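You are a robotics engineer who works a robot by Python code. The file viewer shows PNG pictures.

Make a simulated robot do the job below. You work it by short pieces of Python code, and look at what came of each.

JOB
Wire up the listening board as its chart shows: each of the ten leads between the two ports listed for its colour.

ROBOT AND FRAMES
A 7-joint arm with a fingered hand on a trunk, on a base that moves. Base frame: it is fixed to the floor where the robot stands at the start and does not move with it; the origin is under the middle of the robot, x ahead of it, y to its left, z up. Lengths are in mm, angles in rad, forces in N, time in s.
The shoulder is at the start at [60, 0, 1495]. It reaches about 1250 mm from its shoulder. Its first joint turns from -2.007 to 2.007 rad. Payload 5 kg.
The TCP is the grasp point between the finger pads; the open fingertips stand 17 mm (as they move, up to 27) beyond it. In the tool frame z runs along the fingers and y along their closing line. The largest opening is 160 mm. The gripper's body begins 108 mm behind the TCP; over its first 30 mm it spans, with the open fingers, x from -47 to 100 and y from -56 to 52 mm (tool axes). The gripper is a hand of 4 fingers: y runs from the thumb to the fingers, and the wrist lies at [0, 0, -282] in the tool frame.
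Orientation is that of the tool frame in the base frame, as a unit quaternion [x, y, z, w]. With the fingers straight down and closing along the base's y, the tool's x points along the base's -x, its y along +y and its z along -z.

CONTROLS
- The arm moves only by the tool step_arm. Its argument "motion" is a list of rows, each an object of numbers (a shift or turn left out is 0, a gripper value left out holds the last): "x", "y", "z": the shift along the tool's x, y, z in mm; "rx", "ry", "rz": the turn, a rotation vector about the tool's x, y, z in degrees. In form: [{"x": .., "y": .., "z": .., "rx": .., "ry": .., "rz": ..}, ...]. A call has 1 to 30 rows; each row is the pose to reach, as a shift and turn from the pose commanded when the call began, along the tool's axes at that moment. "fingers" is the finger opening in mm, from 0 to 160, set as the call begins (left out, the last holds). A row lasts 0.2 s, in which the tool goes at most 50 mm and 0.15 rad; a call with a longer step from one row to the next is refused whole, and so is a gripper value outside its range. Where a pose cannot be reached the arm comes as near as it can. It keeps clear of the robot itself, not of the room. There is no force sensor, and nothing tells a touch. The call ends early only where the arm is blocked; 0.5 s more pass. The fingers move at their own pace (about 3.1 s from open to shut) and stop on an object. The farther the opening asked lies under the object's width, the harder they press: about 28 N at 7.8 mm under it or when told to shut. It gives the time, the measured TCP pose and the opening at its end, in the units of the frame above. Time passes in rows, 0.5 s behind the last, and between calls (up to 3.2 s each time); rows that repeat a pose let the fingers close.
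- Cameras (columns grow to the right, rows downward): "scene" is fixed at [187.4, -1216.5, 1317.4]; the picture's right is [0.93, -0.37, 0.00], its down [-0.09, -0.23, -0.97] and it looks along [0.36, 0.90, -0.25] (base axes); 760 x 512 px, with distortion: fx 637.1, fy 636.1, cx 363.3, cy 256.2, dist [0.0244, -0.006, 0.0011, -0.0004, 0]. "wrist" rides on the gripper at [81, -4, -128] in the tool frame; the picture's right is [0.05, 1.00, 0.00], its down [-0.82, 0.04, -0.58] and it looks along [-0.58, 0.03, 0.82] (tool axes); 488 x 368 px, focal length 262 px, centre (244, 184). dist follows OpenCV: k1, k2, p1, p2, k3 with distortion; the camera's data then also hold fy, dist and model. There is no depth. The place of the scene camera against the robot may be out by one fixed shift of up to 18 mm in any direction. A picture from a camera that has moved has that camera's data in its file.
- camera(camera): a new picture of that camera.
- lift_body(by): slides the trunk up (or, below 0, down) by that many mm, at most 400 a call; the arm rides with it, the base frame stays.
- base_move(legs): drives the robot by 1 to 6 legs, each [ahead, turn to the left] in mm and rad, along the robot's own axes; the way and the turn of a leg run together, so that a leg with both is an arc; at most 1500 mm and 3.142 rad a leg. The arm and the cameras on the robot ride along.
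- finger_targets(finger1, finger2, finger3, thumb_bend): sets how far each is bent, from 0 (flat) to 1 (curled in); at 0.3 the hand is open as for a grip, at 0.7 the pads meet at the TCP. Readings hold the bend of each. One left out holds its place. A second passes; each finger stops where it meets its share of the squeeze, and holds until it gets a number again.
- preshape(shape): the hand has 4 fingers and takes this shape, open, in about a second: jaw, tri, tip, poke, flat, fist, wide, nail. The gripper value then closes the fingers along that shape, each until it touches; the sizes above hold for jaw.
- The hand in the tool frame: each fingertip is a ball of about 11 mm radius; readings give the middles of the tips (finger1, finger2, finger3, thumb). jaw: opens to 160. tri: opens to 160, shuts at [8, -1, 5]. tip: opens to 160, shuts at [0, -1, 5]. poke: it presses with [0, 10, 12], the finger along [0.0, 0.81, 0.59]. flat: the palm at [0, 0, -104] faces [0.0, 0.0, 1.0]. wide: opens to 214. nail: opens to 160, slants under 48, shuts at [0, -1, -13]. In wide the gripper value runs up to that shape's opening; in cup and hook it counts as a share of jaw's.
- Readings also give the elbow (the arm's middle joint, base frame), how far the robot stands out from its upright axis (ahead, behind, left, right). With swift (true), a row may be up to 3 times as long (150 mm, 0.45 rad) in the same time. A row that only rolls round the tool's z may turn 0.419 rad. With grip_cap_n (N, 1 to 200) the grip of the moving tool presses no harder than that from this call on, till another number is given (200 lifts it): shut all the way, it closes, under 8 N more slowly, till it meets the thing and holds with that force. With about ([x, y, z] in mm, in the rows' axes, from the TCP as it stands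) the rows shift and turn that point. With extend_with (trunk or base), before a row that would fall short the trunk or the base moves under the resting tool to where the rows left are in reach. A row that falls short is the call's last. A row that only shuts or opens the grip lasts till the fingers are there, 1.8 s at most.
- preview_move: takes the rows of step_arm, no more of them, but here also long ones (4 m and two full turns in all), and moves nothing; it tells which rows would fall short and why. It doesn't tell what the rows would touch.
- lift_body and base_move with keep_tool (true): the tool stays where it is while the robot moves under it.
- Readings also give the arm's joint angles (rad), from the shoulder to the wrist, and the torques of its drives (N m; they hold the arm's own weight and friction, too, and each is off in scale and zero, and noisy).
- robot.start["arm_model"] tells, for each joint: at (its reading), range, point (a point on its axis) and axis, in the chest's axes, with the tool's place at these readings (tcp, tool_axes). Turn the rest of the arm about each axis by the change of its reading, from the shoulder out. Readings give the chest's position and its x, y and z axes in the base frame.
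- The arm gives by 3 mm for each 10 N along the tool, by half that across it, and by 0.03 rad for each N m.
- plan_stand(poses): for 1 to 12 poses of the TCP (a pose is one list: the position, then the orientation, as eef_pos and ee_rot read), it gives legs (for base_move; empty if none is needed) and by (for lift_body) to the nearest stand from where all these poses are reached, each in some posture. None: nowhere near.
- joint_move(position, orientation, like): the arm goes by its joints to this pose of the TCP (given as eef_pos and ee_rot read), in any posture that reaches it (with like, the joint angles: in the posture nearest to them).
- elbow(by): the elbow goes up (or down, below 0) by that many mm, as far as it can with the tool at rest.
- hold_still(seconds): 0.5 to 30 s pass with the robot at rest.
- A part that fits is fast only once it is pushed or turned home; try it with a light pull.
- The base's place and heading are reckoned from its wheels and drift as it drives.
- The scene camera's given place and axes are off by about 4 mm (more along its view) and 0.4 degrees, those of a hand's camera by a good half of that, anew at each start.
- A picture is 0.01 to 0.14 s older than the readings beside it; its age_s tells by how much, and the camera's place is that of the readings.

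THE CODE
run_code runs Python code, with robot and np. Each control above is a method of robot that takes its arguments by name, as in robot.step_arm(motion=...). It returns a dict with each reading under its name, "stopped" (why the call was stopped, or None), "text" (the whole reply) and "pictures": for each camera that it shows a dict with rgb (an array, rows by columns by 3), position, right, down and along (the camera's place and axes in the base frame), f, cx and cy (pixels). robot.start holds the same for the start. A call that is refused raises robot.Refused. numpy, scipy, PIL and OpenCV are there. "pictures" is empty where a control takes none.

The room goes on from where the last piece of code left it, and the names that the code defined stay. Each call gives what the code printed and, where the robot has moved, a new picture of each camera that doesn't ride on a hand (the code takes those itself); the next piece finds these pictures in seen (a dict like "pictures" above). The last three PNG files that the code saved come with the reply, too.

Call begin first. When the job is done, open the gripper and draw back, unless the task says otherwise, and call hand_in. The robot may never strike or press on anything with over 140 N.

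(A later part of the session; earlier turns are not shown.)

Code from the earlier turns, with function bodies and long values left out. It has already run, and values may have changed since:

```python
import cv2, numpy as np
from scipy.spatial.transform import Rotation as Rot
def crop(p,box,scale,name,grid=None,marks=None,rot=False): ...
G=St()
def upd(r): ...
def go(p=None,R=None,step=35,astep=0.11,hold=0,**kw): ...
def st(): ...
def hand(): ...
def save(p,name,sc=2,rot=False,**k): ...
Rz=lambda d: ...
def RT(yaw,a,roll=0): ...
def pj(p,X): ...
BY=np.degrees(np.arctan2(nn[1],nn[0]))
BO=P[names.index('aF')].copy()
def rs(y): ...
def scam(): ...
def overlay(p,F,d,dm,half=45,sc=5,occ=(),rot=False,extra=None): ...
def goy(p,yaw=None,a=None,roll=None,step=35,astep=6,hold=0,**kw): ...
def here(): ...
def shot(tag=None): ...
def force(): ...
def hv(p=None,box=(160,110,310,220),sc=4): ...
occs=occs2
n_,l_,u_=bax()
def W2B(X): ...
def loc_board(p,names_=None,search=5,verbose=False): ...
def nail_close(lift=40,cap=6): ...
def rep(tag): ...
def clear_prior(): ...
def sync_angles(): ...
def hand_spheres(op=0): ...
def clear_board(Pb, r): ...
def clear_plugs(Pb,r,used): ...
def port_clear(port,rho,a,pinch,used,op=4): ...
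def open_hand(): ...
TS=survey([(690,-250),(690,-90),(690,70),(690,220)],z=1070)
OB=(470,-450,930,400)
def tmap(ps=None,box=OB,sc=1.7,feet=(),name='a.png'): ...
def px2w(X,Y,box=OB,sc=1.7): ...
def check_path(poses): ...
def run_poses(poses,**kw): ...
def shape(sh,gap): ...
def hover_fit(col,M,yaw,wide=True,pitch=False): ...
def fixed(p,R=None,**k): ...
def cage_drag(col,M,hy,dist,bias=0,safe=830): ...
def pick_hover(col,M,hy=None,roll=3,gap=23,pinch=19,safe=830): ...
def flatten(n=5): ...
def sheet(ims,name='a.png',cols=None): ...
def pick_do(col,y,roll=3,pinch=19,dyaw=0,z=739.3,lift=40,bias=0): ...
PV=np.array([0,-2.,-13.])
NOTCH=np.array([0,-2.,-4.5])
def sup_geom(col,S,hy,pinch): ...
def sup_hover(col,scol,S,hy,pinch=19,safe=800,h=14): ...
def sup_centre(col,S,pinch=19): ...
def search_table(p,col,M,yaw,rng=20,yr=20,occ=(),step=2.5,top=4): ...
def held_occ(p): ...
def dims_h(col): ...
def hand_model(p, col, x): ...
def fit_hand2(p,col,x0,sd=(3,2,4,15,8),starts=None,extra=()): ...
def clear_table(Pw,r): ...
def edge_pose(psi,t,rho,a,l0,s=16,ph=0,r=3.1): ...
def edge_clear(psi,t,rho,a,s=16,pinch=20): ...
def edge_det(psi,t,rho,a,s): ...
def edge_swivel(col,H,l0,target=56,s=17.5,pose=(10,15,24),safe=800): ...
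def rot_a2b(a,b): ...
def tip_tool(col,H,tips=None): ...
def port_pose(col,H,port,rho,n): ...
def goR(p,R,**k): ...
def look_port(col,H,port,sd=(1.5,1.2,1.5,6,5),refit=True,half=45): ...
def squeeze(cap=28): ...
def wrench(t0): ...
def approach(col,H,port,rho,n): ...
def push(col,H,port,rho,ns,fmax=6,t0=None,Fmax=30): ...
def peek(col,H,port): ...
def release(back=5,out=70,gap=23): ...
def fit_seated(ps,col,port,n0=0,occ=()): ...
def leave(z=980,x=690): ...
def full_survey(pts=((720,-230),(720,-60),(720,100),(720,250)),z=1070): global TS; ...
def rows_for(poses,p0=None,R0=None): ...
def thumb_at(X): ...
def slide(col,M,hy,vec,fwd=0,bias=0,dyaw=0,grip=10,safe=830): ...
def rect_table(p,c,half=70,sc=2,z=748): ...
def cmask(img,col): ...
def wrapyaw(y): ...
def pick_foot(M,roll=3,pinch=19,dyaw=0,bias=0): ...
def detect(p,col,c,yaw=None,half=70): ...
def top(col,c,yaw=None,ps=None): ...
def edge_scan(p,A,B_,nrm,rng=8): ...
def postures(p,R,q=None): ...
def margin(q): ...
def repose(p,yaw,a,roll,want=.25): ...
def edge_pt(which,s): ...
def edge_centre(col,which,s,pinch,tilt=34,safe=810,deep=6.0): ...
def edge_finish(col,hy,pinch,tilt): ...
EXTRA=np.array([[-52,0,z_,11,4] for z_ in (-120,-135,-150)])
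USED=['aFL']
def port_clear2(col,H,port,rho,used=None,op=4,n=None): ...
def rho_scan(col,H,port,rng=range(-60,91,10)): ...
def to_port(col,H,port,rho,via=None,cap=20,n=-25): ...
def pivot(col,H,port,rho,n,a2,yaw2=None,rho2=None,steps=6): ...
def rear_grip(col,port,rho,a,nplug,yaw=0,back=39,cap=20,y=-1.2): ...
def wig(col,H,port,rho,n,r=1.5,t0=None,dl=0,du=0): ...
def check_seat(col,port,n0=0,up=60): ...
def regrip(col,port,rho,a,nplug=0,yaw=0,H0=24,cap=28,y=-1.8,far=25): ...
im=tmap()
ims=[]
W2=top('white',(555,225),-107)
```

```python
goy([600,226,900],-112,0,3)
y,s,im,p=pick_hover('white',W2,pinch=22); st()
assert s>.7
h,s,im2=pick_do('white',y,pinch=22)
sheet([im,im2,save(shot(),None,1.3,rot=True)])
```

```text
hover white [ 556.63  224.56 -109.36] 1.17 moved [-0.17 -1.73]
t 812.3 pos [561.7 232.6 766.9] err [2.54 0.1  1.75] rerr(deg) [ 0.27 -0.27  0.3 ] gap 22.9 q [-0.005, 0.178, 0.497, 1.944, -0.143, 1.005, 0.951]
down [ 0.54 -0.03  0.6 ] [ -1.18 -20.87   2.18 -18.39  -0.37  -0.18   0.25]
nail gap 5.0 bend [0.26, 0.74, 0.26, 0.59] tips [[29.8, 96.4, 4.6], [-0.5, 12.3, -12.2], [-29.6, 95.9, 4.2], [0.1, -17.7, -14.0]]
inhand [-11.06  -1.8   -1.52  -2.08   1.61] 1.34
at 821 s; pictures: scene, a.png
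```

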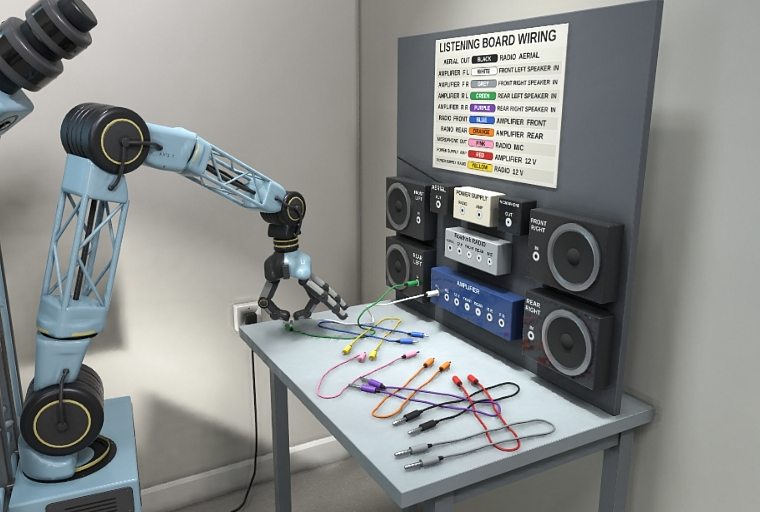

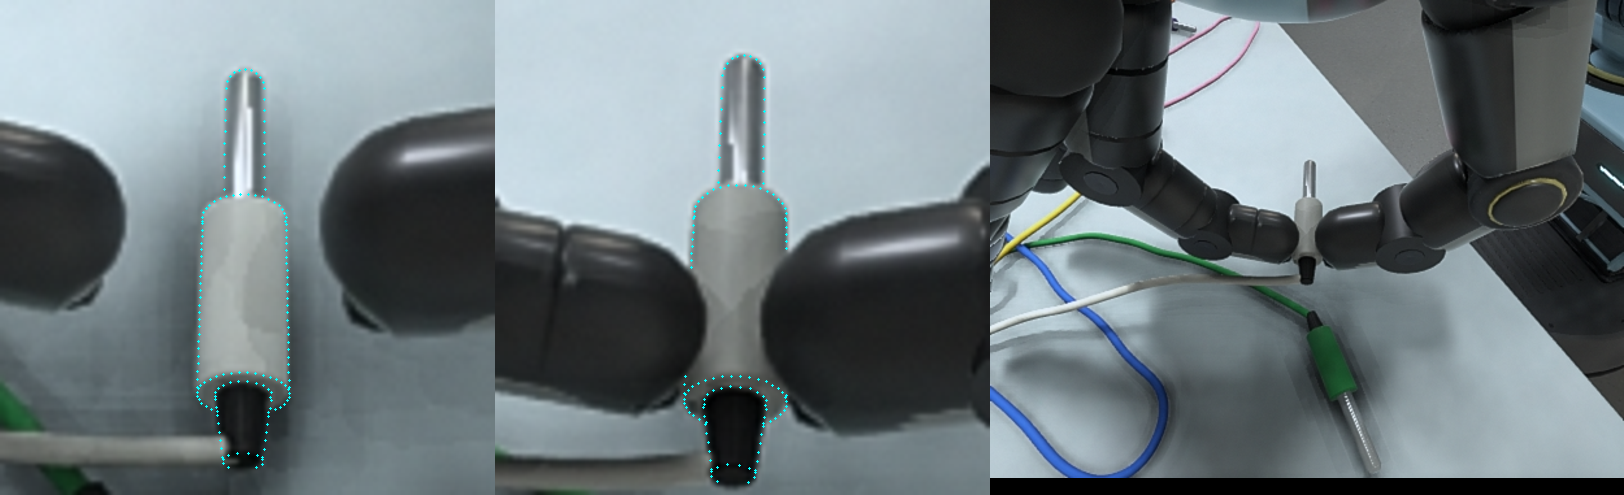

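```python
G.tips=G.last['fingertips']
for port in ['sFL','aRL','aRR','aFR','sRR','sFR','rAer','aer']:
    for a_ in (0,5):
        Hn=[24,-2,8.5,a_,0]; print(port,a_,[(r,port_clear2('white',Hn,port,r,n=0)[0],port_clear2('white',Hn,port,r,n=0)[1]) for r in (-90,-60,-45,-30,0,15,30,45,60,90)])
print(EXTRA[:12], len(EXTRA))
```

```text
sFL 0 [(-90, -12.3, 4), (-60, -12.8, 4), (-45, -12.0, 4), (-30, -1.1, 4), (0, 8.2, 3), (15, 5.0, 3), (30, -8.7, 4), (45, -9.6, 4), (60, -9.6, 4), (90, -9.3, 4)]
sFL 5 [(-90, -1.4, 4), (-60, -0.9, 4), (-45, -2.8, 4), (-30, 6.3, 4), (0, 11.7, 3), (15, 9.4, 3), (30, 1.2, 4), (45, -0.1, 4), (60, -0.1, 4), (90, -0.0, 4)]
aRL 0 [(-90, -34.6, 2), (-60, -12.3, 6), (-45, -8.6, 6), (-30, -8.6, 6), (0, -9.6, 4), (15, -9.6, 4), (30, -9.6, 4), (45, -9.6, 4), (60, -8.2, 4), (90, -9.6, 4)]
aRL 5 [(-90, -34.6, 2), (-60, -13.1, 2), (-45, 4.6, 4), (-30, 11.7, 3), (0, -0.0, 4), (15, -0.0, 4), (30, -0.0, 4), (45, 1.4, 4), (60, 0.8, 4), (90, -0.0, 4)]
aRR 0 [(-90, -34.4, 2), (-60, -11.6, 2), (-45, -9.6, 4), (-30, -9.6, 4), (0, -9.6, 4), (15, -8.5, 6), (30, -8.6, 6), (45, -8.6, 6), (60, -11.8, 6), (90, -12.6, 6)]
aRR 5 [(-90, -34.4, 2), (-60, -12.9, 2), (-45, 1.9, 4), (-30, -0.1, 4), (0, -0.1, 4), (15, 6.8, 4), (30, 14.0, 3), (45, 5.8, 4), (60, 0.5, 4), (90, -0.1, 4)]
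aFR 0 [(-90, -34.3, 2), (-60, -11.6, 2), (-45, -9.6, 4), (-30, -9.6, 4), (0, -7.4, 6), (15, -7.1, 6), (30, -10.7, 6), (45, -9.6, 4), (60, -11.0, 6), (90, -13.6, 4)]
aFR 5 [(-90, -34.3, 2), (-60, -12.9, 2), (-45, 1.9, 4), (-30, -0.1, 4), (0, 11.7, 3), (15, 11.7, 3), (30, 1.2, 4), (45, -0.1, 4), (60, -0.1, 4), (90, -2.3, 4)]
sRR 0 [(-90, -32.2, 2), (-60, -9.4, 2), (-45, -8.6, 6), (-30, -8.4, 6), (0, -9.6, 4), (15, -9.6, 4), (30, -11.2, 6), (45, -9.6, 4), (60, -11.0, 4), (90, -10.8, 4)]
sRR 5 [(-90, -32.2, 2), (-60, -10.7, 2), (-45, 4.7, 4), (-30, 11.7, 3), (0, -0.1, 4), (15, -0.1, 4), (30, -1.5, 4), (45, -0.9, 4), (60, -2.0, 4), (90, -1.4, 4)]
sFR 0 [(-90, -9.6, 4), (-60, -9.6, 4), (-45, -9.6, 4), (-30, -9.5, 4), (0, 8.9, 3), (15, 8.9, 3), (30, 1.4, 4), (45, -9.6, 4), (60, -11.0, 4), (90, -10.6, 4)]
sFR 5 [(-90, -0.0, 4), (-60, -0.0, 4), (-45, -0.0, 4), (-30, 0.6, 4), (0, 11.7, 3), (15, 11.7, 3), (30, 8.3, 4), (45, -0.8, 4), (60, -1.9, 4), (90, -1.4, 4)]
rAer 0 [(-90, -9.5, 4), (-60, -10.1, 6), (-45, -9.5, 4), (-30, -9.5, 4), (0, -1.7, 4), (15, -9.5, 4), (30, -9.5, 4), (45, -9.5, 4), (60, -9.5, 4), (90, -9.5, 4)]
rAer 5 [(-90, 0.0, 4), (-60, 1.3, 4), (-45, 0.0, 4), (-30, 0.0, 4), (0, 3.3, 4), (15, 0.0, 4), (30, 0.0, 4), (45, 0.0, 4), (60, 2.3, 4), (90, 0.0, 4)]
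aer 0 [(-90, -13.6, 4), (-60, 4.4, 4), (-45, 8.9, 3), (-30, 8.7, 3), (0, 9.9, 3), (15, 14.7, 3), (30, 29.9, 4), (45, 10.7, 4), (60, 2.4, 4), (90, -9.6, 4)]
aer 5 [(-90, -2.4, 4), (-60, 11.7, 3), (-45, 11.7, 3), (-30, 9.7, 3), (0, 11.7, 3), (15, 16.0, 3), (30, 36.4, 3), (45, 20.0, 4), (60, 7.9, 4), (90, -0.1, 4)]
[[ -52    0 -120   11    4]
 [ -52    0 -135   11    4]
 [ -52    0 -150   11    4]] 3
at 821 s; pictures: none, as the robot has not moved
```

```python
def edge_pre(which,s,tilt=40):
    E,hy=edge_pt(which,s); hy+=360*round((G.yaw-hy)/360); R=RT(hy,0,40); zt=R.apply([0,0,1]); Cw=E-zt*6; T0=E-zt*20-R.apply(NOTCH)
    ps=[(G.p+(np.r_[T0[:2],810]-G.p)*t,RT(G.yaw+(hy-G.yaw)*t,G.a*(1-t),G.roll+(20-G.roll)*t)) for t in np.linspace(0,1,7)[1:]]
    ps+=[(T0,R)]+[(Cw-RT(hy,a,40).apply(PV),RT(hy,a,40)) for a in np.linspace(0,tilt,11)]
    t=robot.preview_move(motion=rows_for(ps))['text']; return t[:230]
for w,s_ in (('F',280),('F',240),('F',200),('F',160),('L',-250),('L',-320)): print(w,s_,edge_pre(w,s_))
print(G.last['chest position'],G.last['elbow'] if 'elbow' in G.last else G.last.keys())
```

```text
F 280 would fall short: row 6, 7, 8, 9, 10, 11, 12, 13 (row 6: the arm would meet the robot's body; short by 19.0 mm and 0.087 rad; another posture of the arm reaches the last pose; with extend_with the robot looks for a place from whic
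F 240 would fall short: row 5, 6, 7, 8, 9, 10, 11, 12, 13, 14, 15, 16, 17 (row 5: the arm would meet the robot's body; short by 8.0 mm and 0.035 rad; another posture of the arm reaches the last pose; with extend_with the robot looks for
F 200 would fall short: row 5, 6, 7, 8, 9, 10, 11, 12, 13, 14, 15, 16, 17, 18 (row 5: the arm would meet the robot's body; short by 14.0 mm and 0.052 rad; another posture of the arm reaches the last pose; with extend_with the robot look
F 160 would fall short: row 5, 6, 7, 8, 9, 10, 11, 12, 13, 14, 15, 16, 17, 18 (row 5: the arm would meet the robot's body; short by 9.0 mm and 0.035 rad; another posture of the arm reaches the last pose; with extend_with the robot looks
L -250 would fall short: row 15, 16, 17, 18 (row 15: the arm would meet the robot's body; short by 1.0 mm and 0.07 rad; the last pose is in reach with the trunk moved by 150.0 mm; with extend_with the robot looks for a place from which t
L -320 would fall short: row 18 (row 18: the arm would meet the robot's body; short by 1.0 mm and 0.105 rad; the last pose is in reach with the trunk moved by 50.0 mm; with extend_with the robot looks for a place from which the rows are 
[-0.0, 0.6, 758.3] [178.7, 20.0, 1243.6]
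at 821 s; pictures: scene
```

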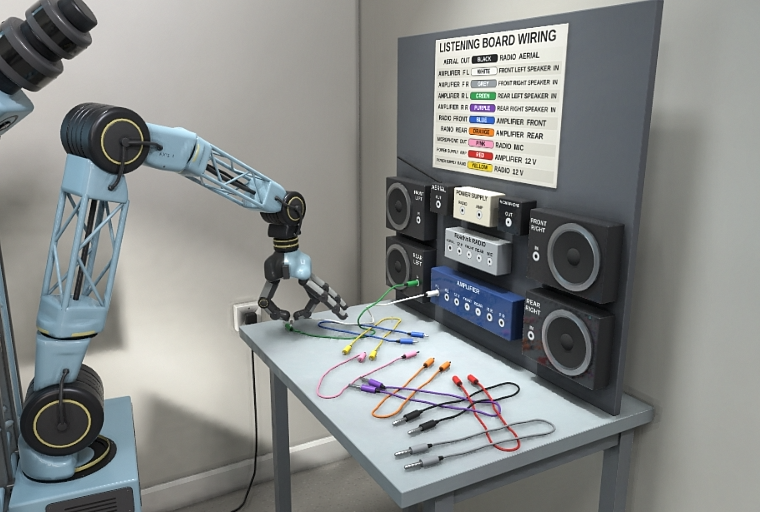

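```python
import re
def pre(ps,sh=(0,0,0)):
    t=robot.preview_move(motion=rows_for([(np.array(p)+sh,R) for p,R in ps]))['text']
    return 'ok' if t.startswith('every row') else re.sub(r'would fall short: ','',t)[:95]
def edge_ps(which,s,tilt=40):
    E,hy=edge_pt(which,s); hy+=360*round((G.yaw-hy)/360); R=RT(hy,0,40); zt=R.apply([0,0,1]); Cw=E-zt*6; T0=E-zt*20-R.apply(NOTCH)
    ps=[(G.p+(np.r_[T0[:2],810]-G.p)*t,RT(G.yaw+(hy-G.yaw)*t,G.a*(1-t),G.roll+(20-G.roll)*t)) for t in np.linspace(0,1,7)[1:]]
    return ps+[(T0,R)]+[(Cw-RT(hy,a,40).apply(PV),RT(hy,a,40)) for a in np.linspace(0,tilt,6)]
def port_ps(col,port,rho,H=(23,-.6,-2,30,-6)):
    T_,R=port_pose(col,H,port,rho,30)
    return [(G.p+(T_-n_*100-G.p)*t,RT(G.yaw+(BY-G.yaw)*t,G.a+(H[3]-G.a)*t,G.roll+(rho-G.roll)*t)) for t in np.linspace(0,1,7)[1:]]+[(T_,R)]
for dx,dz in ((120,0),(180,0),(120,100),(180,100)):
    print('---',dx,dz)
    for s_ in (250,100,-50,-250): print(' F',s_,pre(edge_ps('F',s_),(dx,0,-dz)))
    print(' ports',[(pt,pre(port_ps('white',pt,r),(dx,0,-dz))[:40]) for pt,r in (('sFL',40),('aRL',40),('aF',28),('sRR',30),('rMic',-34),('aer',30),('mic',30),('sFR',50))])
```

```text
--- 120 0
 F 250 ok
 F 100 row 9, 10, 11, 12, 13 (row 9: the arm can't take that pose from this posture; short by 2.0 mm a
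 F -50 row 10, 11, 12, 13 (row 10: the arm can't take that pose from this posture; short by 2.0 mm and
 F -250 row 7, 12, 13 (row 7: the arm would meet the robot's body; short by 9.0 mm and 0.052 rad; anoth
 ports [('sFL', 'ok'), ('aRL', 'row 6 (row 6: the arm would meet the rob'), ('aF', 'row 6 (row 6: the arm would meet the rob'), ('sRR', 'row 7 (row 7: the arm is stretched; shor'), ('rMic', 'ok'), ('aer', 'ok'), ('mic', 'row 7 (row 7: the arm is stretched; shor'), ('sFR', 'row 6, 7 (row 6: the arm would meet the ')]
--- 180 0
 F 250 ok
 F 100 row 9 (row 9: the arm can't take that pose from this posture; short by 2.0 mm and 0.122 rad; an
 F -50 row 10 (row 10: the arm would meet the robot's body; short by 1.0 mm and 0.052 rad; another pos
 F -250 row 7 (row 7: the arm would meet the robot's body; short by 19.0 mm and 0.122 rad; another post
 ports [('sFL', 'row 7 (row 7: the arm is stretched; shor'), ('aRL', 'row 6 (row 6: the arm would meet the rob'), ('aF', 'ok'), ('sRR', 'row 5, 7 (row 5: the arm would meet the '), ('rMic', 'ok'), ('aer', 'row 7 (row 7: the arm is stretched; shor'), ('mic', 'row 6, 7 (row 6: the arm is stretched; s'), ('sFR', 'row 6, 7 (row 6: the arm is stretched; s')]
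--- 120 100
 F 250 ok
 F 100 ok
 F -50 row 7, 10, 11, 12, 13 (row 7: the arm would meet the robot's body; short by 18.0 mm and 0.105 r
 F -250 row 7, 13 (row 7: the arm would meet the robot's body; short by 55.0 mm and 0.332 rad; another 
 ports [('sFL', 'ok'), ('aRL', 'row 5 (row 5: the arm would meet the rob'), ('aF', 'row 5 (row 5: the arm would meet the rob'), ('sRR', 'row 5 (row 5: the arm would meet the rob'), ('rMic', 'ok'), ('aer', 'ok'), ('mic', 'row 7 (row 7: the arm is stretched; shor'), ('sFR', 'row 5, 7 (row 5: the arm would meet the ')]
--- 180 100
 F 250 ok
 F 100 ok
 F -50 row 7, 10, 11, 12, 13 (row 7: the arm would meet the robot's body; short by 38.0 mm and 0.244 r
 F -250 row 7, 13 (row 7: the arm would meet the robot's body; short by 55.0 mm and 0.332 rad; another 
 ports [('sFL', 'ok'), ('aRL', 'row 5 (row 5: the arm would meet the rob'), ('aF', 'row 6 (row 6: the arm would meet the rob'), ('sRR', 'row 5, 7 (row 5: the arm would meet the '), ('rMic', 'ok'), ('aer', 'ok'), ('mic', 'row 7 (row 7: the arm is stretched; shor'), ('sFR', 'row 5, 6, 7 (row 5: the arm would meet t')]
at 821 s; pictures: scene
```

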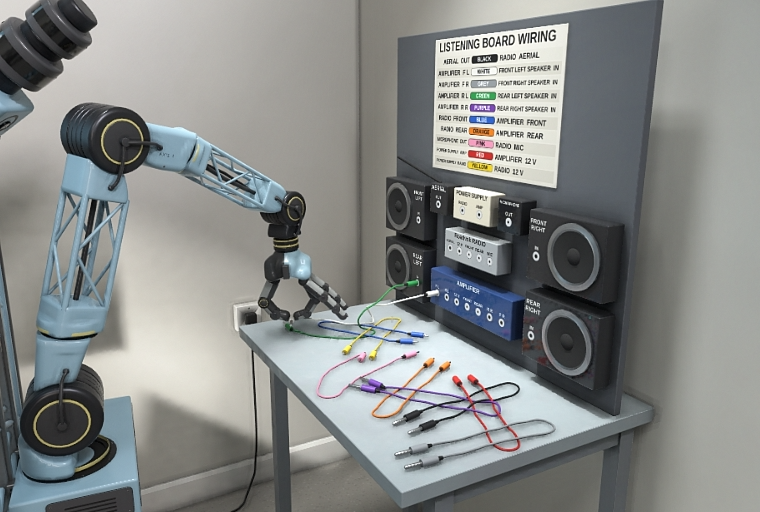

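```python
am=robot.start['arm_model']; print([j['range'] for j in am['joints']] if 'joints' in am else am.keys()); print([k for k in G.last.keys()])
def short(t): 
    if t=='ok': return t
    return t.split('(')[0].replace('row ','').replace(' ','')+('B' if 'body' in t else 'S' if 'stretch' in t else 'P')
for dx,dz in ((0,0),(0,-100),(60,-100),(120,-100),(60,0),(0,100),(60,100)):
    print('---',dx,dz,[(w,s_,short(pre(edge_ps(w,s_),(dx,0,-dz)))) for w,s_ in (('F',300),('F',200),('F',100),('F',-50),('F',-250),('L',-300),('R',-200),('R',-300))])
    print('   ports',[(pt,short(pre(port_ps('white',pt,r),(dx,0,-dz)))) for pt,r in (('sFL',40),('aRL',40),('aF',28),('sRR',30),('rMic',-34),('aer',30),('mic',30),('sFR',50))])
```

```text
dict_keys(['at', 'range', 'point', 'axis', 'slides', 'tcp', 'tool_axes'])
['stopped', 'text', 't', 'eef_pos', 'ee_rot', 'finger_gap', 'shape', 'bend', 'fingertips', 'joint angles', 'joint torques', 'elbow', 'trunk travel left (down, up)', 'robot x, y, heading', 'stands out', 'chest position', 'chest axes', 'pictures']
--- 0 0 [('F', 300, '6,7,8,9,10B'), ('F', 200, '5,6,7,8,9,10,11,12,13B'), ('F', 100, '5,6,7,8,9,10,11,12,13B'), ('F', -50, '5,6,7,8,9,10,11,12,13B'), ('F', -250, '12,13B'), ('L', -300, '13B'), ('R', -200, '6,7,8,9,10B'), ('R', -300, '7,8B')]
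   ports [('sFL', 'ok'), ('aRL', 'ok'), ('aF', 'ok'), ('sRR', 'ok'), ('rMic', 'ok'), ('aer', 'ok'), ('mic', 'ok'), ('sFR', 'ok')]
--- 0 -100 [('F', 300, '5,6,7,8,9,10,11,12B'), ('F', 200, '4,5,6,7,8,9,10,11,12,13B'), ('F', 100, '4,5,6,7,8,9,10,11,12,13B'), ('F', -50, '4,5,6,7,8,9,10,11,12,13B'), ('F', -250, '11,12,13B'), ('L', -300, '11,12,13B'), ('R', -200, '6,7,8,9,10,11B'), ('R', -300, '6,7,8,9,10,11B')]
   ports [('sFL', 'ok'), ('aRL', 'ok'), ('aF', 'ok'), ('sRR', 'ok'), ('rMic', 'ok'), ('aer', 'ok'), ('mic', '7S'), ('sFR', '7B')]
--- 60 -100 [('F', 300, '7,8B'), ('F', 200, '6,7,8,9,10,11,12,13B'), ('F', 100, '6,7,8,9,10,11,12,13B'), ('F', -50, '7,8,9,10,11,12,13B'), ('F', -250, '11B'), ('L', -300, '10,11,12,13B'), ('R', -200, '6,7,8,9,10,11,12,13B'), ('R', -300, '6,7,8,9,10,11B')]
   ports [('sFL', 'ok'), ('aRL', 'ok'), ('aF', 'ok'), ('sRR', 'ok'), ('rMic', 'ok'), ('aer', '7S'), ('mic', '7S'), ('sFR', '6,7B')]
--- 120 -100 [('F', 300, 'ok'), ('F', 200, '7B'), ('F', 100, '7,8B'), ('F', -50, 'ok'), ('F', -250, 'ok'), ('L', -300, '10,11,12,13B'), ('R', -200, '5,6,7,8,9,10,11,12,13B'), ('R', -300, '6,7,8,9,10,11,12,13B')]
   ports [('sFL', 'ok'), ('aRL', 'ok'), ('aF', 'ok'), ('sRR', '7S'), ('rMic', 'ok'), ('aer', '7S'), ('mic', '6,7S'), ('sFR', '6,7B')]
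--- 60 0 [('F', 300, 'ok'), ('F', 200, '7B'), ('F', 100, '7,8,9,10,11,12,13B'), ('F', -50, '10B'), ('F', -250, '12,13P'), ('L', -300, '12,13B'), ('R', -200, '6,7,8,9,10,11B'), ('R', -300, '6,7,8,9B')]
   ports [('sFL', 'ok'), ('aRL', '6B'), ('aF', 'ok'), ('sRR', 'ok'), ('rMic', 'ok'), ('aer', 'ok'), ('mic', '7S'), ('sFR', '7S')]
--- 0 100 [('F', 300, '7,8P'), ('F', 200, '7,8,9,10,11,12,13P'), ('F', 100, '7,8,9,10,11,12,13P'), ('F', -50, '7,8,9,10,11,12,13P'), ('F', -250, '7,12,13B'), ('L', -300, 'ok'), ('R', -200, '7,8B'), ('R', -300, '7,13B')]
   ports [('sFL', 'ok'), ('aRL', '5B'), ('aF', '6B'), ('sRR', '5B'), ('rMic', 'ok'), ('aer', 'ok'), ('mic', 'ok'), ('sFR', 'ok')]
--- 60 100 [('F', 300, 'ok'), ('F', 200, '7,8,9B'), ('F', 100, '7,8,9,10,11,12,13P'), ('F', -50, '7,9,10,11,12,13P'), ('F', -250, '7,13B'), ('L', -300, '13B'), ('R', -200, '6,7,8,9,10B'), ('R', -300, '7B')]
   ports [('sFL', 'ok'), ('aRL', '5B'), ('aF', '5B'), ('sRR', '5B'), ('rMic', 'ok'), ('aer', 'ok'), ('mic', 'ok'), ('sFR', 'ok')]
at 821 s; pictures: scene
```

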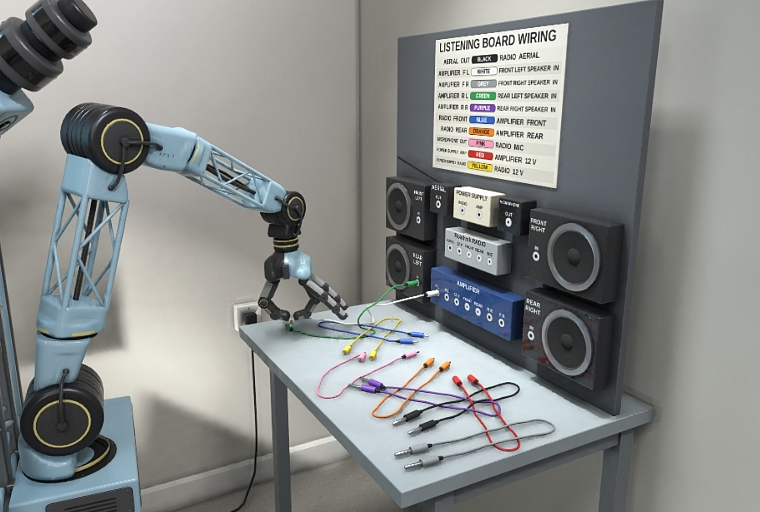

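```python
print(am['range'],G.last['trunk travel left (down, up)'],G.last['robot x, y, heading'],G.last['stands out'])
for dx,dz in ((150,-100),(150,-140),(180,-100),(220,-100),(220,-50)):
    print('---',dx,dz,[(s_,short(pre(edge_ps('F',s_),(dx,0,-dz)))) for s_ in (300,200,100,0,-100,-250)])
for dx,dz in ((150,-100),(150,0),(150,150),(150,250)):
    print(dx,dz,'ports',[(pt,short(pre(port_ps('white',pt,r),(dx,0,-dz)))) for pt,r in (('sFL',40),('aRL',40),('aF',28),('aFR',28),('sRR',30),('rMic',-34),('rAer',-50),('aer',30),('mic',30),('sFR',50),('sFR',-50))])
```

```text
[[-1.95477, 1.95477], [-0.31416, 2.70526], [-2.56563, 2.56563], [0.03491, 2.56563], [-2.86234, 2.86234], [-2.00713, 2.00713], [-3.00197, 3.00197]] [-113.0, 877.0] [2.9, 2.6, -0.001] [705.0, 310.0, 350.0, 350.0]
--- 150 -100 [(300, 'ok'), (200, 'ok'), (100, 'ok'), (0, 'ok'), (-100, 'ok'), (-250, '13B')]
--- 150 -140 [(300, 'ok'), (200, 'ok'), (100, '7B'), (0, 'ok'), (-100, 'ok'), (-250, 'ok')]
--- 180 -100 [(300, 'ok'), (200, 'ok'), (100, 'ok'), (0, 'ok'), (-100, 'ok'), (-250, '13B')]
--- 220 -100 [(300, 'ok'), (200, 'ok'), (100, 'ok'), (0, 'ok'), (-100, 'ok'), (-250, '13B')]
--- 220 -50 [(300, 'ok'), (200, 'ok'), (100, 'ok'), (0, 'ok'), (-100, 'ok'), (-250, '7,13B')]
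150 -100 ports [('sFL', '7S'), ('aRL', 'ok'), ('aF', 'ok'), ('aFR', '7S'), ('sRR', '7S'), ('rMic', '7S'), ('rAer', '3,4,5,7P'), ('aer', '7S'), ('mic', '6,7S'), ('sFR', '6,7S'), ('sFR', '7S')]
150 0 ports [('sFL', 'ok'), ('aRL', '6B'), ('aF', '6B'), ('aFR', '6B'), ('sRR', '7S'), ('rMic', 'ok'), ('rAer', 'ok'), ('aer', '7S'), ('mic', '7S'), ('sFR', '6,7S'), ('sFR', 'ok')]
150 150 ports [('sFL', '6B'), ('aRL', '5B'), ('aF', '5B'), ('aFR', '5B'), ('sRR', '5B'), ('rMic', 'ok'), ('rAer', 'ok'), ('aer', 'ok'), ('mic', '5,7B'), ('sFR', '4,7B'), ('sFR', 'ok')]
150 250 ports [('sFL', '6B'), ('aRL', '5B'), ('aF', '5B'), ('aFR', '5B'), ('sRR', '5B'), ('rMic', 'ok'), ('rAer', 'ok'), ('aer', '6B'), ('mic', '5B'), ('sFR', '4,7B'), ('sFR', 'ok')]
at 821 s; pictures: scene
```

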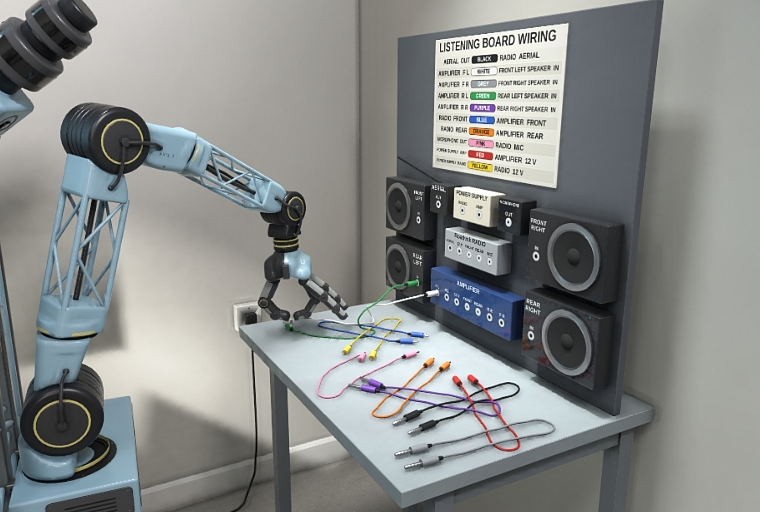

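```python
G.dr=np.zeros(3)
def meas(r=None):
    r=r or G.last; Q=Rz(G.dr[2])
    return Q.apply(np.array(r['eef_pos'],float)-BO)+BO+[G.dr[0],G.dr[1],0],Q*Rot.from_quat(r['ee_rot'])
def rebase(tag=''):
    pm,Rm=meas(); e=pm-G.p-G.off; er=np.degrees((Rm*G.R.inv()).as_rotvec()); print(tag,'kept to',e.round(1),er.round(2),G.last['robot x, y, heading'],G.last['chest position'][2],G.last['stopped'])
    G.p=pm-G.off
    if np.linalg.norm(er)>.8: G.R=Rm; sync_angles()
def stand(x=None,z=None,y=None):
    def bm():
        bx,by,bh=G.last['robot x, y, heading']
        if x is not None and abs(x-bx)>12: upd(robot.base_move(legs=[[float(x-bx),0.0]],keep_tool=True)); rebase('base')
    def lz():
        if z is not None and abs(z-G.last['chest position'][2])>12: upd(robot.lift_body(by=float(z-G.last['chest position'][2]),keep_tool=True)); rebase('trunk')
    if x is not None and x<G.last['robot x, y, heading'][0]: bm(); lz()
    else: lz(); bm()
goy([545,215,800],-100,0,8,step=15)
stand(-150,660); st(); hand()
print(edge_pre('F',230,40))
sheet([hv(box=(170,110,310,240),sc=3.4)])
```

```text
base kept to [0.8 0.4 0.3] [ 0.13 -0.07 -0.16] [-102.6, -1.0, 0.001] 756.3 stopped in leg 1: the robot was blocked (the scanner: something stands in the base's way); the commanded pose is now the measured one
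trunk kept to [-0.6 -0.4 -0.2] [ 0.21 -0.16 -0.15] [-102.6, -1.0, 0.001] 661.5 None
t 829.6 pos [545.5 215.3 800.2] err [1.76 0.57 1.55] rerr(deg) [ 0.21 -0.16 -0.15] gap 132.0 q [0.051, 0.211, 0.513, 1.618, -0.194, 1.227, 0.681]
fingers gap 132.0 bend [0.0, 0.74, 0.01, 0.59] tips [[30.3, 126.1, -16.6], [-0.5, 12.3, -12.2], [-30.6, 125.5, -14.9], [0.1, -17.7, -14.0]]
would fall short: row 7 (row 7: the arm would meet the robot's body; short by 46.0 mm and 0.279 rad; another posture of the arm reaches the last pose; with extend_with the robot looks for a place from which the rows are in reach)
at 830 s; pictures: scene, a.png
```

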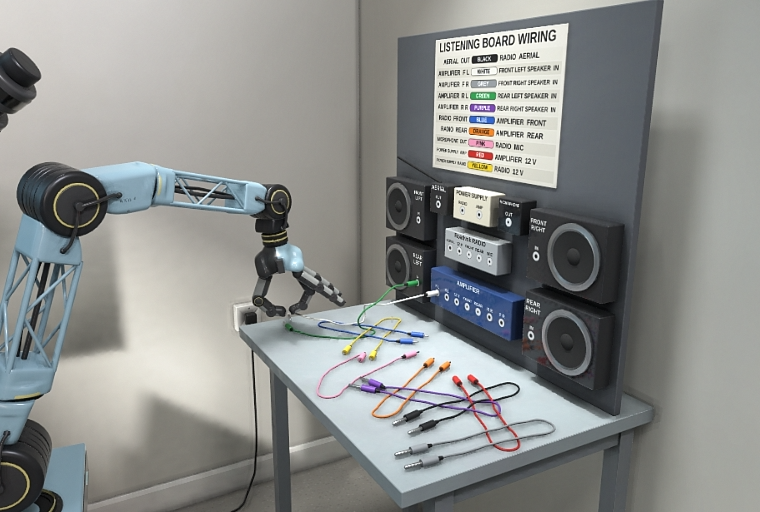

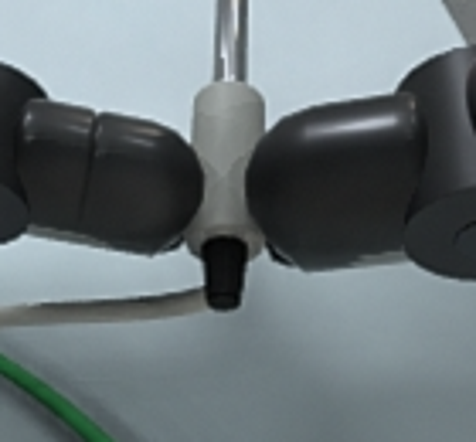

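```python
def edge_ps(which,s,tilt=40,roll=40):
    E,hy=edge_pt(which,s); hy+=360*round((G.yaw-hy)/360); R=RT(hy,0,roll); zt=R.apply([0,0,1]); Cw=E-zt*6; T0=E-zt*20-R.apply(NOTCH); S0=np.r_[T0[:2],810]
    ps=[(G.p+(S0-G.p)*t,RT(G.yaw+(hy-G.yaw)*t,G.a*(1-t),G.roll+(20-G.roll)*t)) for t in np.linspace(0,1,7)[1:]]
    return ps+[(S0+(T0-S0)*t,RT(hy,0,20+(roll-20)*t)) for t in (.25,.5,.75,1)]+[(Cw-RT(hy,a,roll).apply(PV),RT(hy,a,roll)) for a in np.linspace(0,tilt,9)]
for dz in (0,50,100):
    print('---',dz,[(s_,short(pre(edge_ps('F',s_),(0,0,-dz)))) for s_ in (320,280,240,200,100,0,-100,-200,-300)])
```

```text
--- 0 [(320, 'ok'), (280, '10B'), (240, '9,10B'), (200, '7,8,9,10,11,12,13,14,15,16,17,18,19B'), (100, '7,8,9,10,11,12,13,14,15,16,17,18,19B'), (0, '8,9,10,11,12,13,14,15,16,17,18,19B'), (-100, 'ok'), (-200, 'ok'), (-300, 'ok')]
--- 50 [(320, 'ok'), (280, 'ok'), (240, 'ok'), (200, '10B'), (100, '8,9,10,11,12,13,14,15,16,17,18,19B'), (0, 'ok'), (-100, 'ok'), (-200, '16,17,18,19P'), (-300, 'ok')]
--- 100 [(320, 'ok'), (280, 'ok'), (240, 'ok'), (200, 'ok'), (100, '12B'), (0, '14,15,16,17,18,19P'), (-100, 'ok'), (-200, '17,18,19B'), (-300, '19B')]
at 830 s; pictures: scene
```

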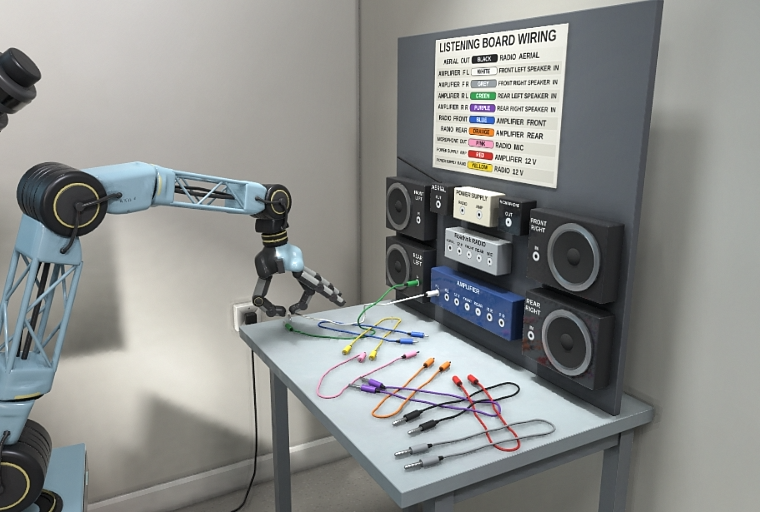

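```python
stand(z=722); r=pre(edge_ps('F',240)); print(r); assert r=='ok'
H,ims=edge_centre('white','F',240,23,tilt=40)
sheet(ims)
```

```text
trunk kept to [ 0.1 -0.8  1.2] [ 0.13 -0.07 -0.16] [-102.6, -1.0, 0.001] 721.3 None
ok
t 835.9 pos [456.1 186.4 752.6] err [1.85 1.3  0.25] rerr(deg) [ 0.03  0.   -0.15] gap 131.6 q [-0.01, -0.15, 0.431, 2.382, -0.606, 0.281, 0.881]
edge scan [ 2.6  2.2 -2.8 -2.4  0.4  0.4  0.4  0.2 -0.6]
press -1.4285851581084796
eased -0.07498366572850997 10.7
gap 8.6
inhand [24.25 -1.03 -1.28 30.19 -2.68] 1.32 | alt [(np.float64(1.15), [25.4, -0.8, 1.2, 52.1, 2.5])]
at 849 s; pictures: scene, a.png
```

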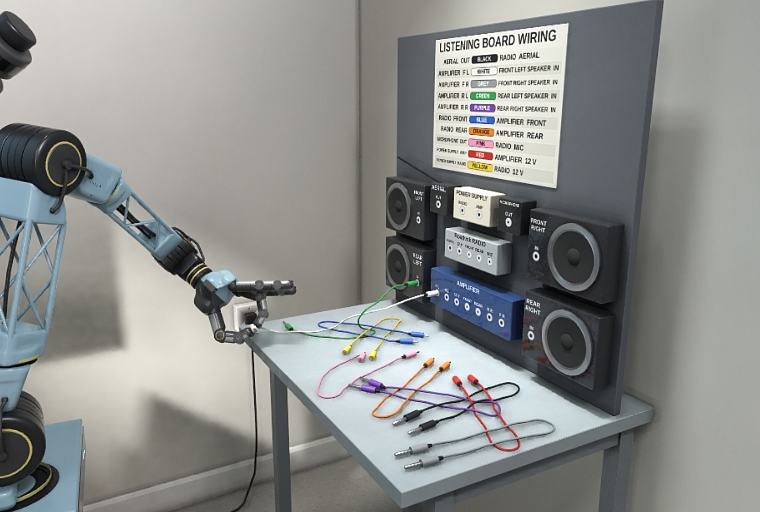

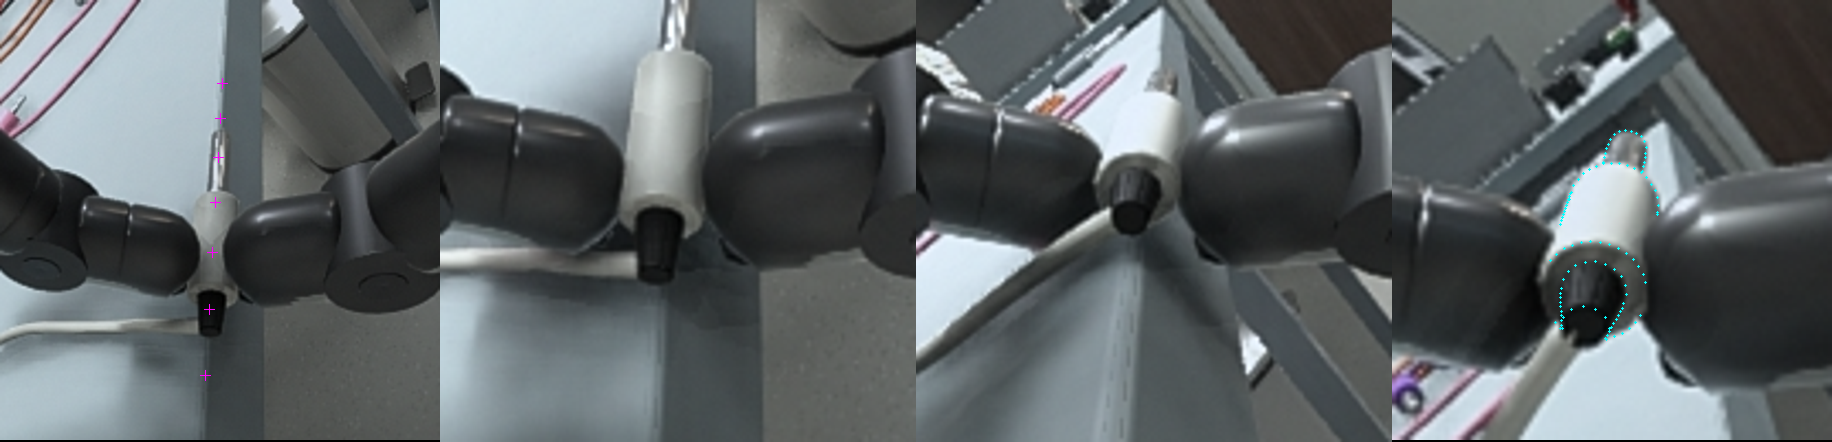

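```python
rho_scan('white',H,'sFL',range(-40,91,10))
goy(here()+[40,0,30],a=20,roll=15,step=12,astep=4); st()
for dz in (0,80,150):
    print(dz,[(r,short(pre(port_ps('white','sFL',r,H),(0,0,-dz)))) for r in (-20,0,10,20,40)])
```

```text
[(-40, (-1.8, 3, 101.6, 2)), (-30, (-4.1, 3, 122.7, 2)), (-20, (-8.0, 3, 139.3, 1)), (-10, (-4.1, 3, 144.3, 1)), (0, (-4.1, 3, 146.6, 0)), (10, (-4.1, 3, 143.3, 0)), (20, (-4.1, 3, 138.0, 0)), (30, (-8.1, 3, 130.3, 0)), (40, (-1.8, 3, 123.0, 0)), (50, (9.8, 3, 115.1, 0)), (60, (9.6, 0, 105.3, 0)), (70, (9.5, 0, 97.9, 0)), (80, (9.5, 0, 90.2, 0)), (90, (9.5, 0, 80.1, 0))]
t 851.5 pos [500.1 179.2 813.3] err [ 1.08  2.06 -0.43] rerr(deg) [ 0.03 -0.2  -0.27] gap 131.6 q [0.175, 0.148, 0.766, 1.871, -0.583, 1.166, 0.759]
0 [(-20, 'ok'), (0, 'ok'), (10, 'ok'), (20, 'ok'), (40, 'ok')]
80 [(-20, 'ok'), (0, 'ok'), (10, 'ok'), (20, 'ok'), (40, 'ok')]
150 [(-20, 'ok'), (0, 'ok'), (10, 'ok'), (20, 'ok'), (40, '6B')]
at 851 s; pictures: scene
```

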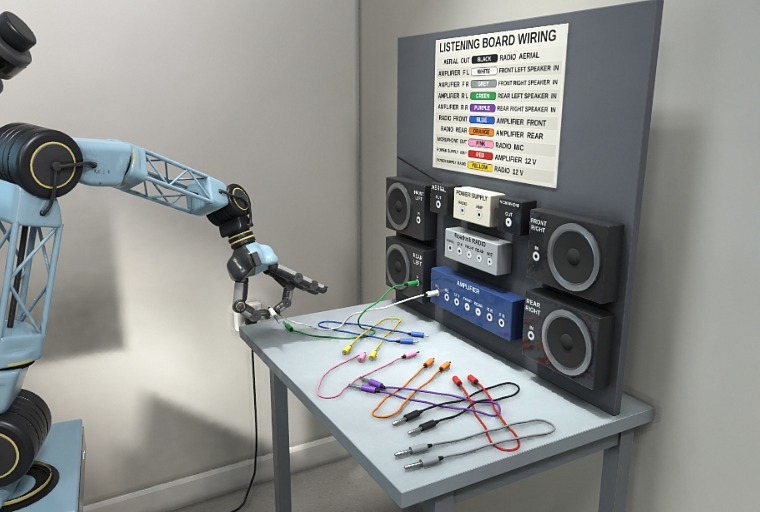

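```python
stand(z=770)
H,ims=to_port('white',H,'sFL',5,via=[([620,200,900],-50,25,5),([720,210,990],BY,30,5)],cap=25)
sheet(ims)
```

```text
trunk kept to [ 0.8 -0.5 -0.9] [-0.03 -0.15 -0.46] [-102.6, -1.0, 0.001] 766.6 None
gap 7.2
fingers gap 129.6 bend [0.0, 0.74, 0.01, 0.59] tips [[30.4, 124.5, -14.2], [-0.7, 12.8, -13.4], [-30.8, 126.1, -15.4], [0.2, -16.6, -15.5]]
t 865.1 pos [817.5 198.9 995.5] err [ 3.21 -0.78 -0.01] rerr(deg) [ 0.36 -0.18 -0.33] gap 129.6 q [0.291, 0.667, 1.023, 1.04, -0.691, 1.164, -1.14]
loc 5 [0.28 0.12 0.71] [-0.13  0.06  0.04] rms 0.016
inhand [25.02 -0.21 -0.18 29.41 -2.99] 1.49 | alt [(np.float64(1.17), [24.6, -0.4, -1.1, 22.7, -3.9])]
tip n,l,u [-22.13  -0.55  -0.36] dir deg [-0.66  0.89] hand off [ 3.49 -0.66  0.7 ]
at 865 s; pictures: scene, a.png
```

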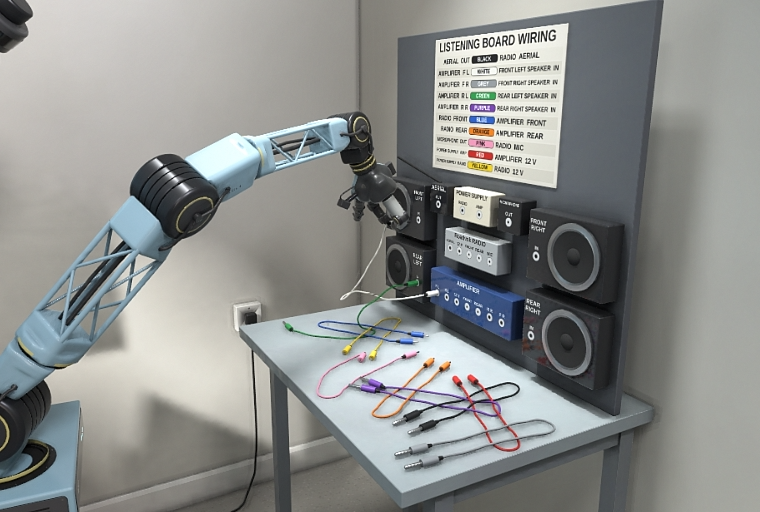

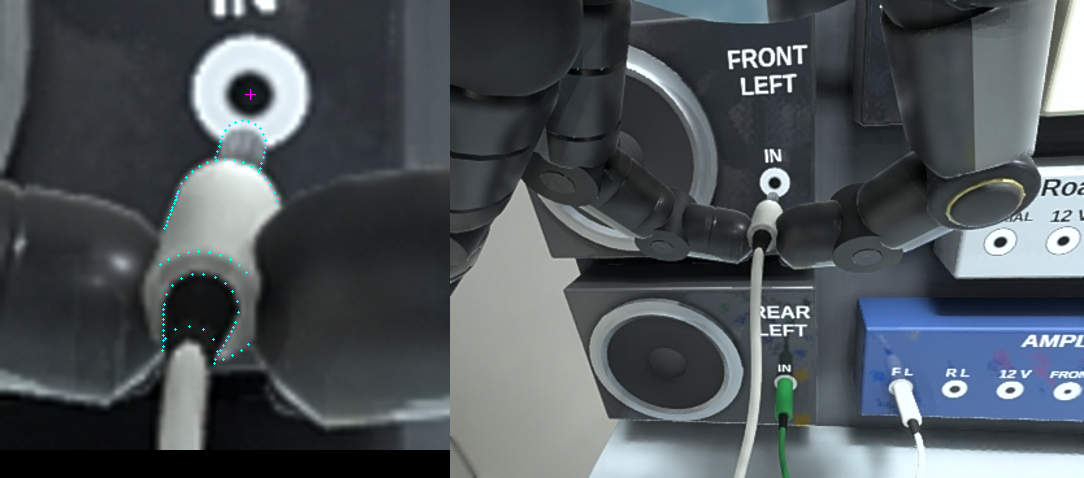

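```python
def wpush(col,H,port,rho,ns,t0,r=1.5,Fmax=20,st_=None,gain=.2):
    d=np.zeros(2) if st_ is None else st_
    for n in ns:
        e,F=wig(col,H,port,rho,n,r,t0,dl=d[0],du=d[1]); d[:]=np.clip(d-gain*F[1:],-3,3)
        if F[0]>Fmax: break
    return d,n,F
H,tb,im,p=approach('white',H,'sFL',5,-8)
H,tb,im,p=approach('white',H,'sFL',5,-3)
assert np.abs(tb[1:]).max()<2
t0=force(); push('white',H,'sFL',5,[1,5],t0=t0,Fmax=12)
d,n,F=wpush('white',H,'sFL',5,[9,13,17,21],t0,r=1.2,Fmax=14)
p=shot(); loc_board(p); x,s,m=fit_seated([p],'white','sFL',n0=-10,occ=occs(p)); print(x,s,d)
sheet([im,overlay(p,*m,half=45,sc=5,rot=True)])
```

```text
loc 4 [ 1.09  0.58 -0.41] [ 0.   -0.12  0.12] rms 0.032
inhand [25.06 -0.18 -0.13 30.05 -3.16] 1.43 | alt [(np.float64(1.29), [25.3, -0.2, -0.2, 26.4, -3.6])]
tip n,l,u [-9.64 -0.09 -0.54] dir deg [-0.17 -0.36] hand off [ 1.88 -0.81  0.59]
loc 3 [ 0.96  0.2  -0.25] [-0.01 -0.02 -0.02] rms 0.019
inhand [25.2  -0.16 -0.06 29.54 -2.69] 1.33 | alt [(np.float64(1.09), [25.4, -0.5, -0.6, 23.0, -4.8])]
tip n,l,u [-2.86  0.77  1.47] dir deg [0.28 0.67] hand off [ 1.87 -0.4   1.5 ]
1 lag [-0.6  1.1 -1.4] F [-1. -0.  1.] rot [ 0.1  0.1 -0.3]
5 lag [-0.6  1.  -0.8] F [-0. -0. -0.] rot [ 0.1  0.1 -0.3]
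9 lag [ 0.5  0.1 -0.5] F [-0.  0. -0.]
13 lag [-1.3  0.9  0.3] F [ 3. -0.  0.]
17 lag [-0.4  1.2  0.3] F [2. 0. 1.]
21 lag [-3.2 -0.6 -0.2] F [ 5. -1.  2.]
[-9.86  0.07 -0.06 -0.08  0.18] 1.4013524632417633 [ 0.12 -0.59]
at 876 s; pictures: scene, a.png
```

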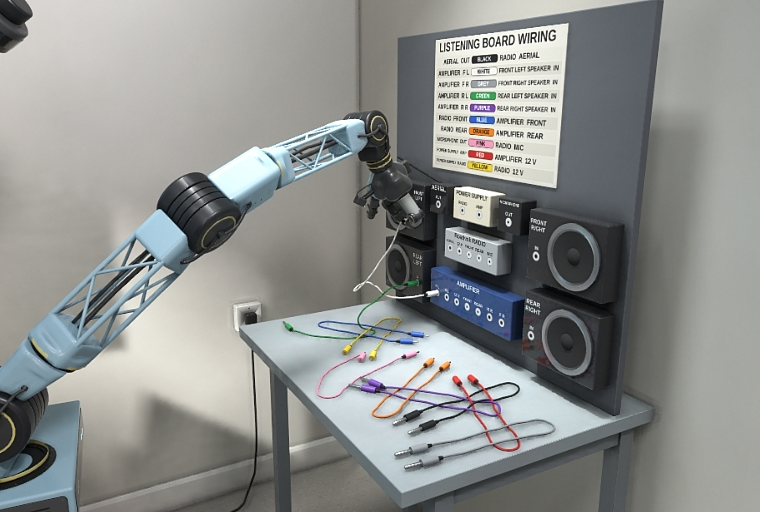

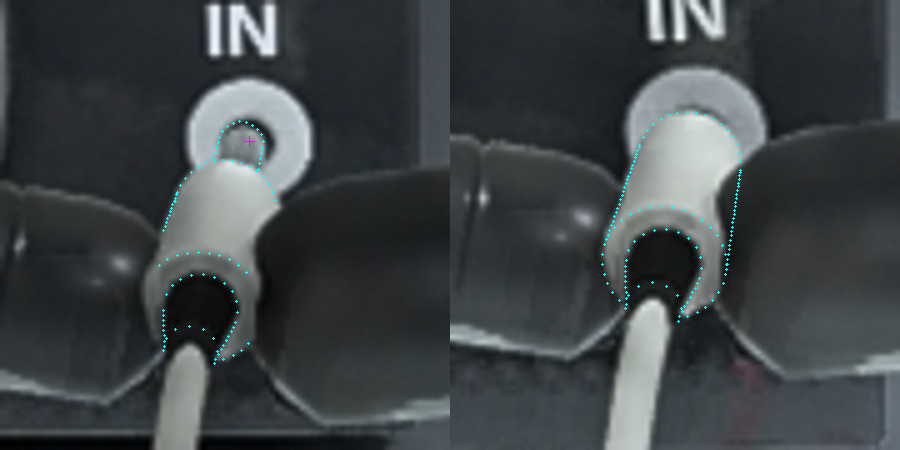

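```python
for a_,yw in ((30,-3),(33,-6),(33,-8),(36,-8)): print(a_,yw,port_clear2('white',[H[0],H[1],H[2],a_,yw],'sFL',5))
h=pivot('white',H,'sFL',5,20,33,-8,steps=3); print(wrench(t0))
d,n,F=wpush('white',h,'sFL',5,[23,26,29,31,33,35],t0,r=1.5,Fmax=18,st_=d)
p=shot(); loc_board(p); x,s,m=fit_seated([p],'white','sFL',n0=-2,occ=occs(p)); print(x,s,d)
sheet([overlay(p,*m,half=45,sc=5,rot=True)])
```

```text
30 -3 (-3.4, 3, 144.8, 0)
33 -6 (4.2, 3, 144.8, 0)
33 -8 (8.6, 3, 144.8, 0)
36 -8 (9.2, 0, 144.8, 0)
[2.69 1.4  0.8 ]
23 lag [-1.7  0.  -2. ] F [9. 3. 3.]
26 lag [-1.6 -0.1 -1. ] F [6. 2. 1.]
29 lag [-2.3  0.  -2.5] F [5. 0. 2.]
31 lag [-1.8  0.6 -0.4] F [5. 1. 1.]
33 lag [-2.1  0.6 -1.6] F [5. 1. 2.]
35 lag [-4.6 -0.6 -1.7] F [11.  0.  3.]
[ 0.06  0.01 -0.07 -0.31  0.73] 1.4351634214947977 [-1.05 -2.86]
at 888 s; pictures: scene, a.png
```

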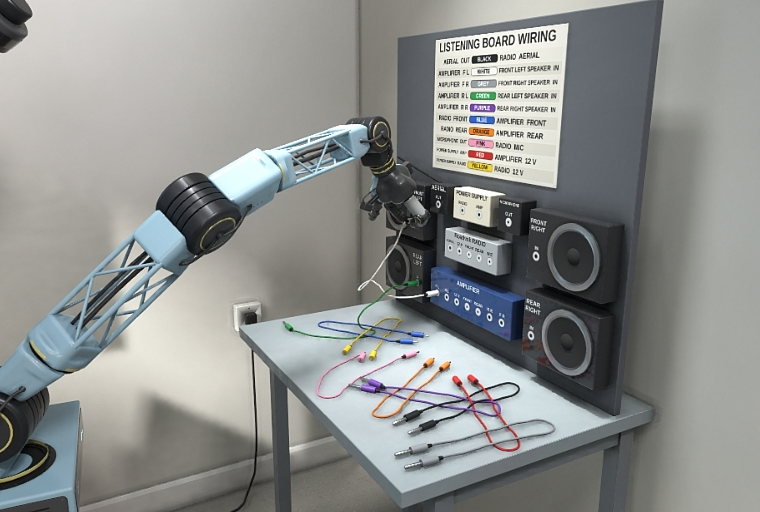

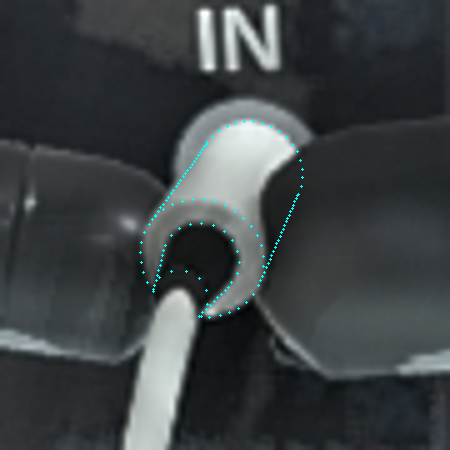

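```python
d,n,F=wpush('white',h,'sFL',5,[37,39],t0,r=1.2,Fmax=16,st_=d,gain=.1)
go(G.p-n_*5,step=4,hold=1); go(fingers=23,grip_cap_n=200,hold=3)
x,ims=check_seat('white','sFL',up=30); sheet(ims)
```

```text
37 lag [-5.  -0.2 -2.8] F [15.  0.  5.]
39 lag [-6.9  0.3 -2.3] F [20.  1.  4.]
loc 1 [-0.25 -0.64 -0.02] [-0.01  0.   -0.03] rms 0.001
loc 1 [ 0.12 -0.14  0.3 ] [-0.02 -0.01  0.  ] rms 0.001
seat [-1.19  0.28  0.49 -0.17 -0.16] 1.39
at 896 s; pictures: scene, a.png
```

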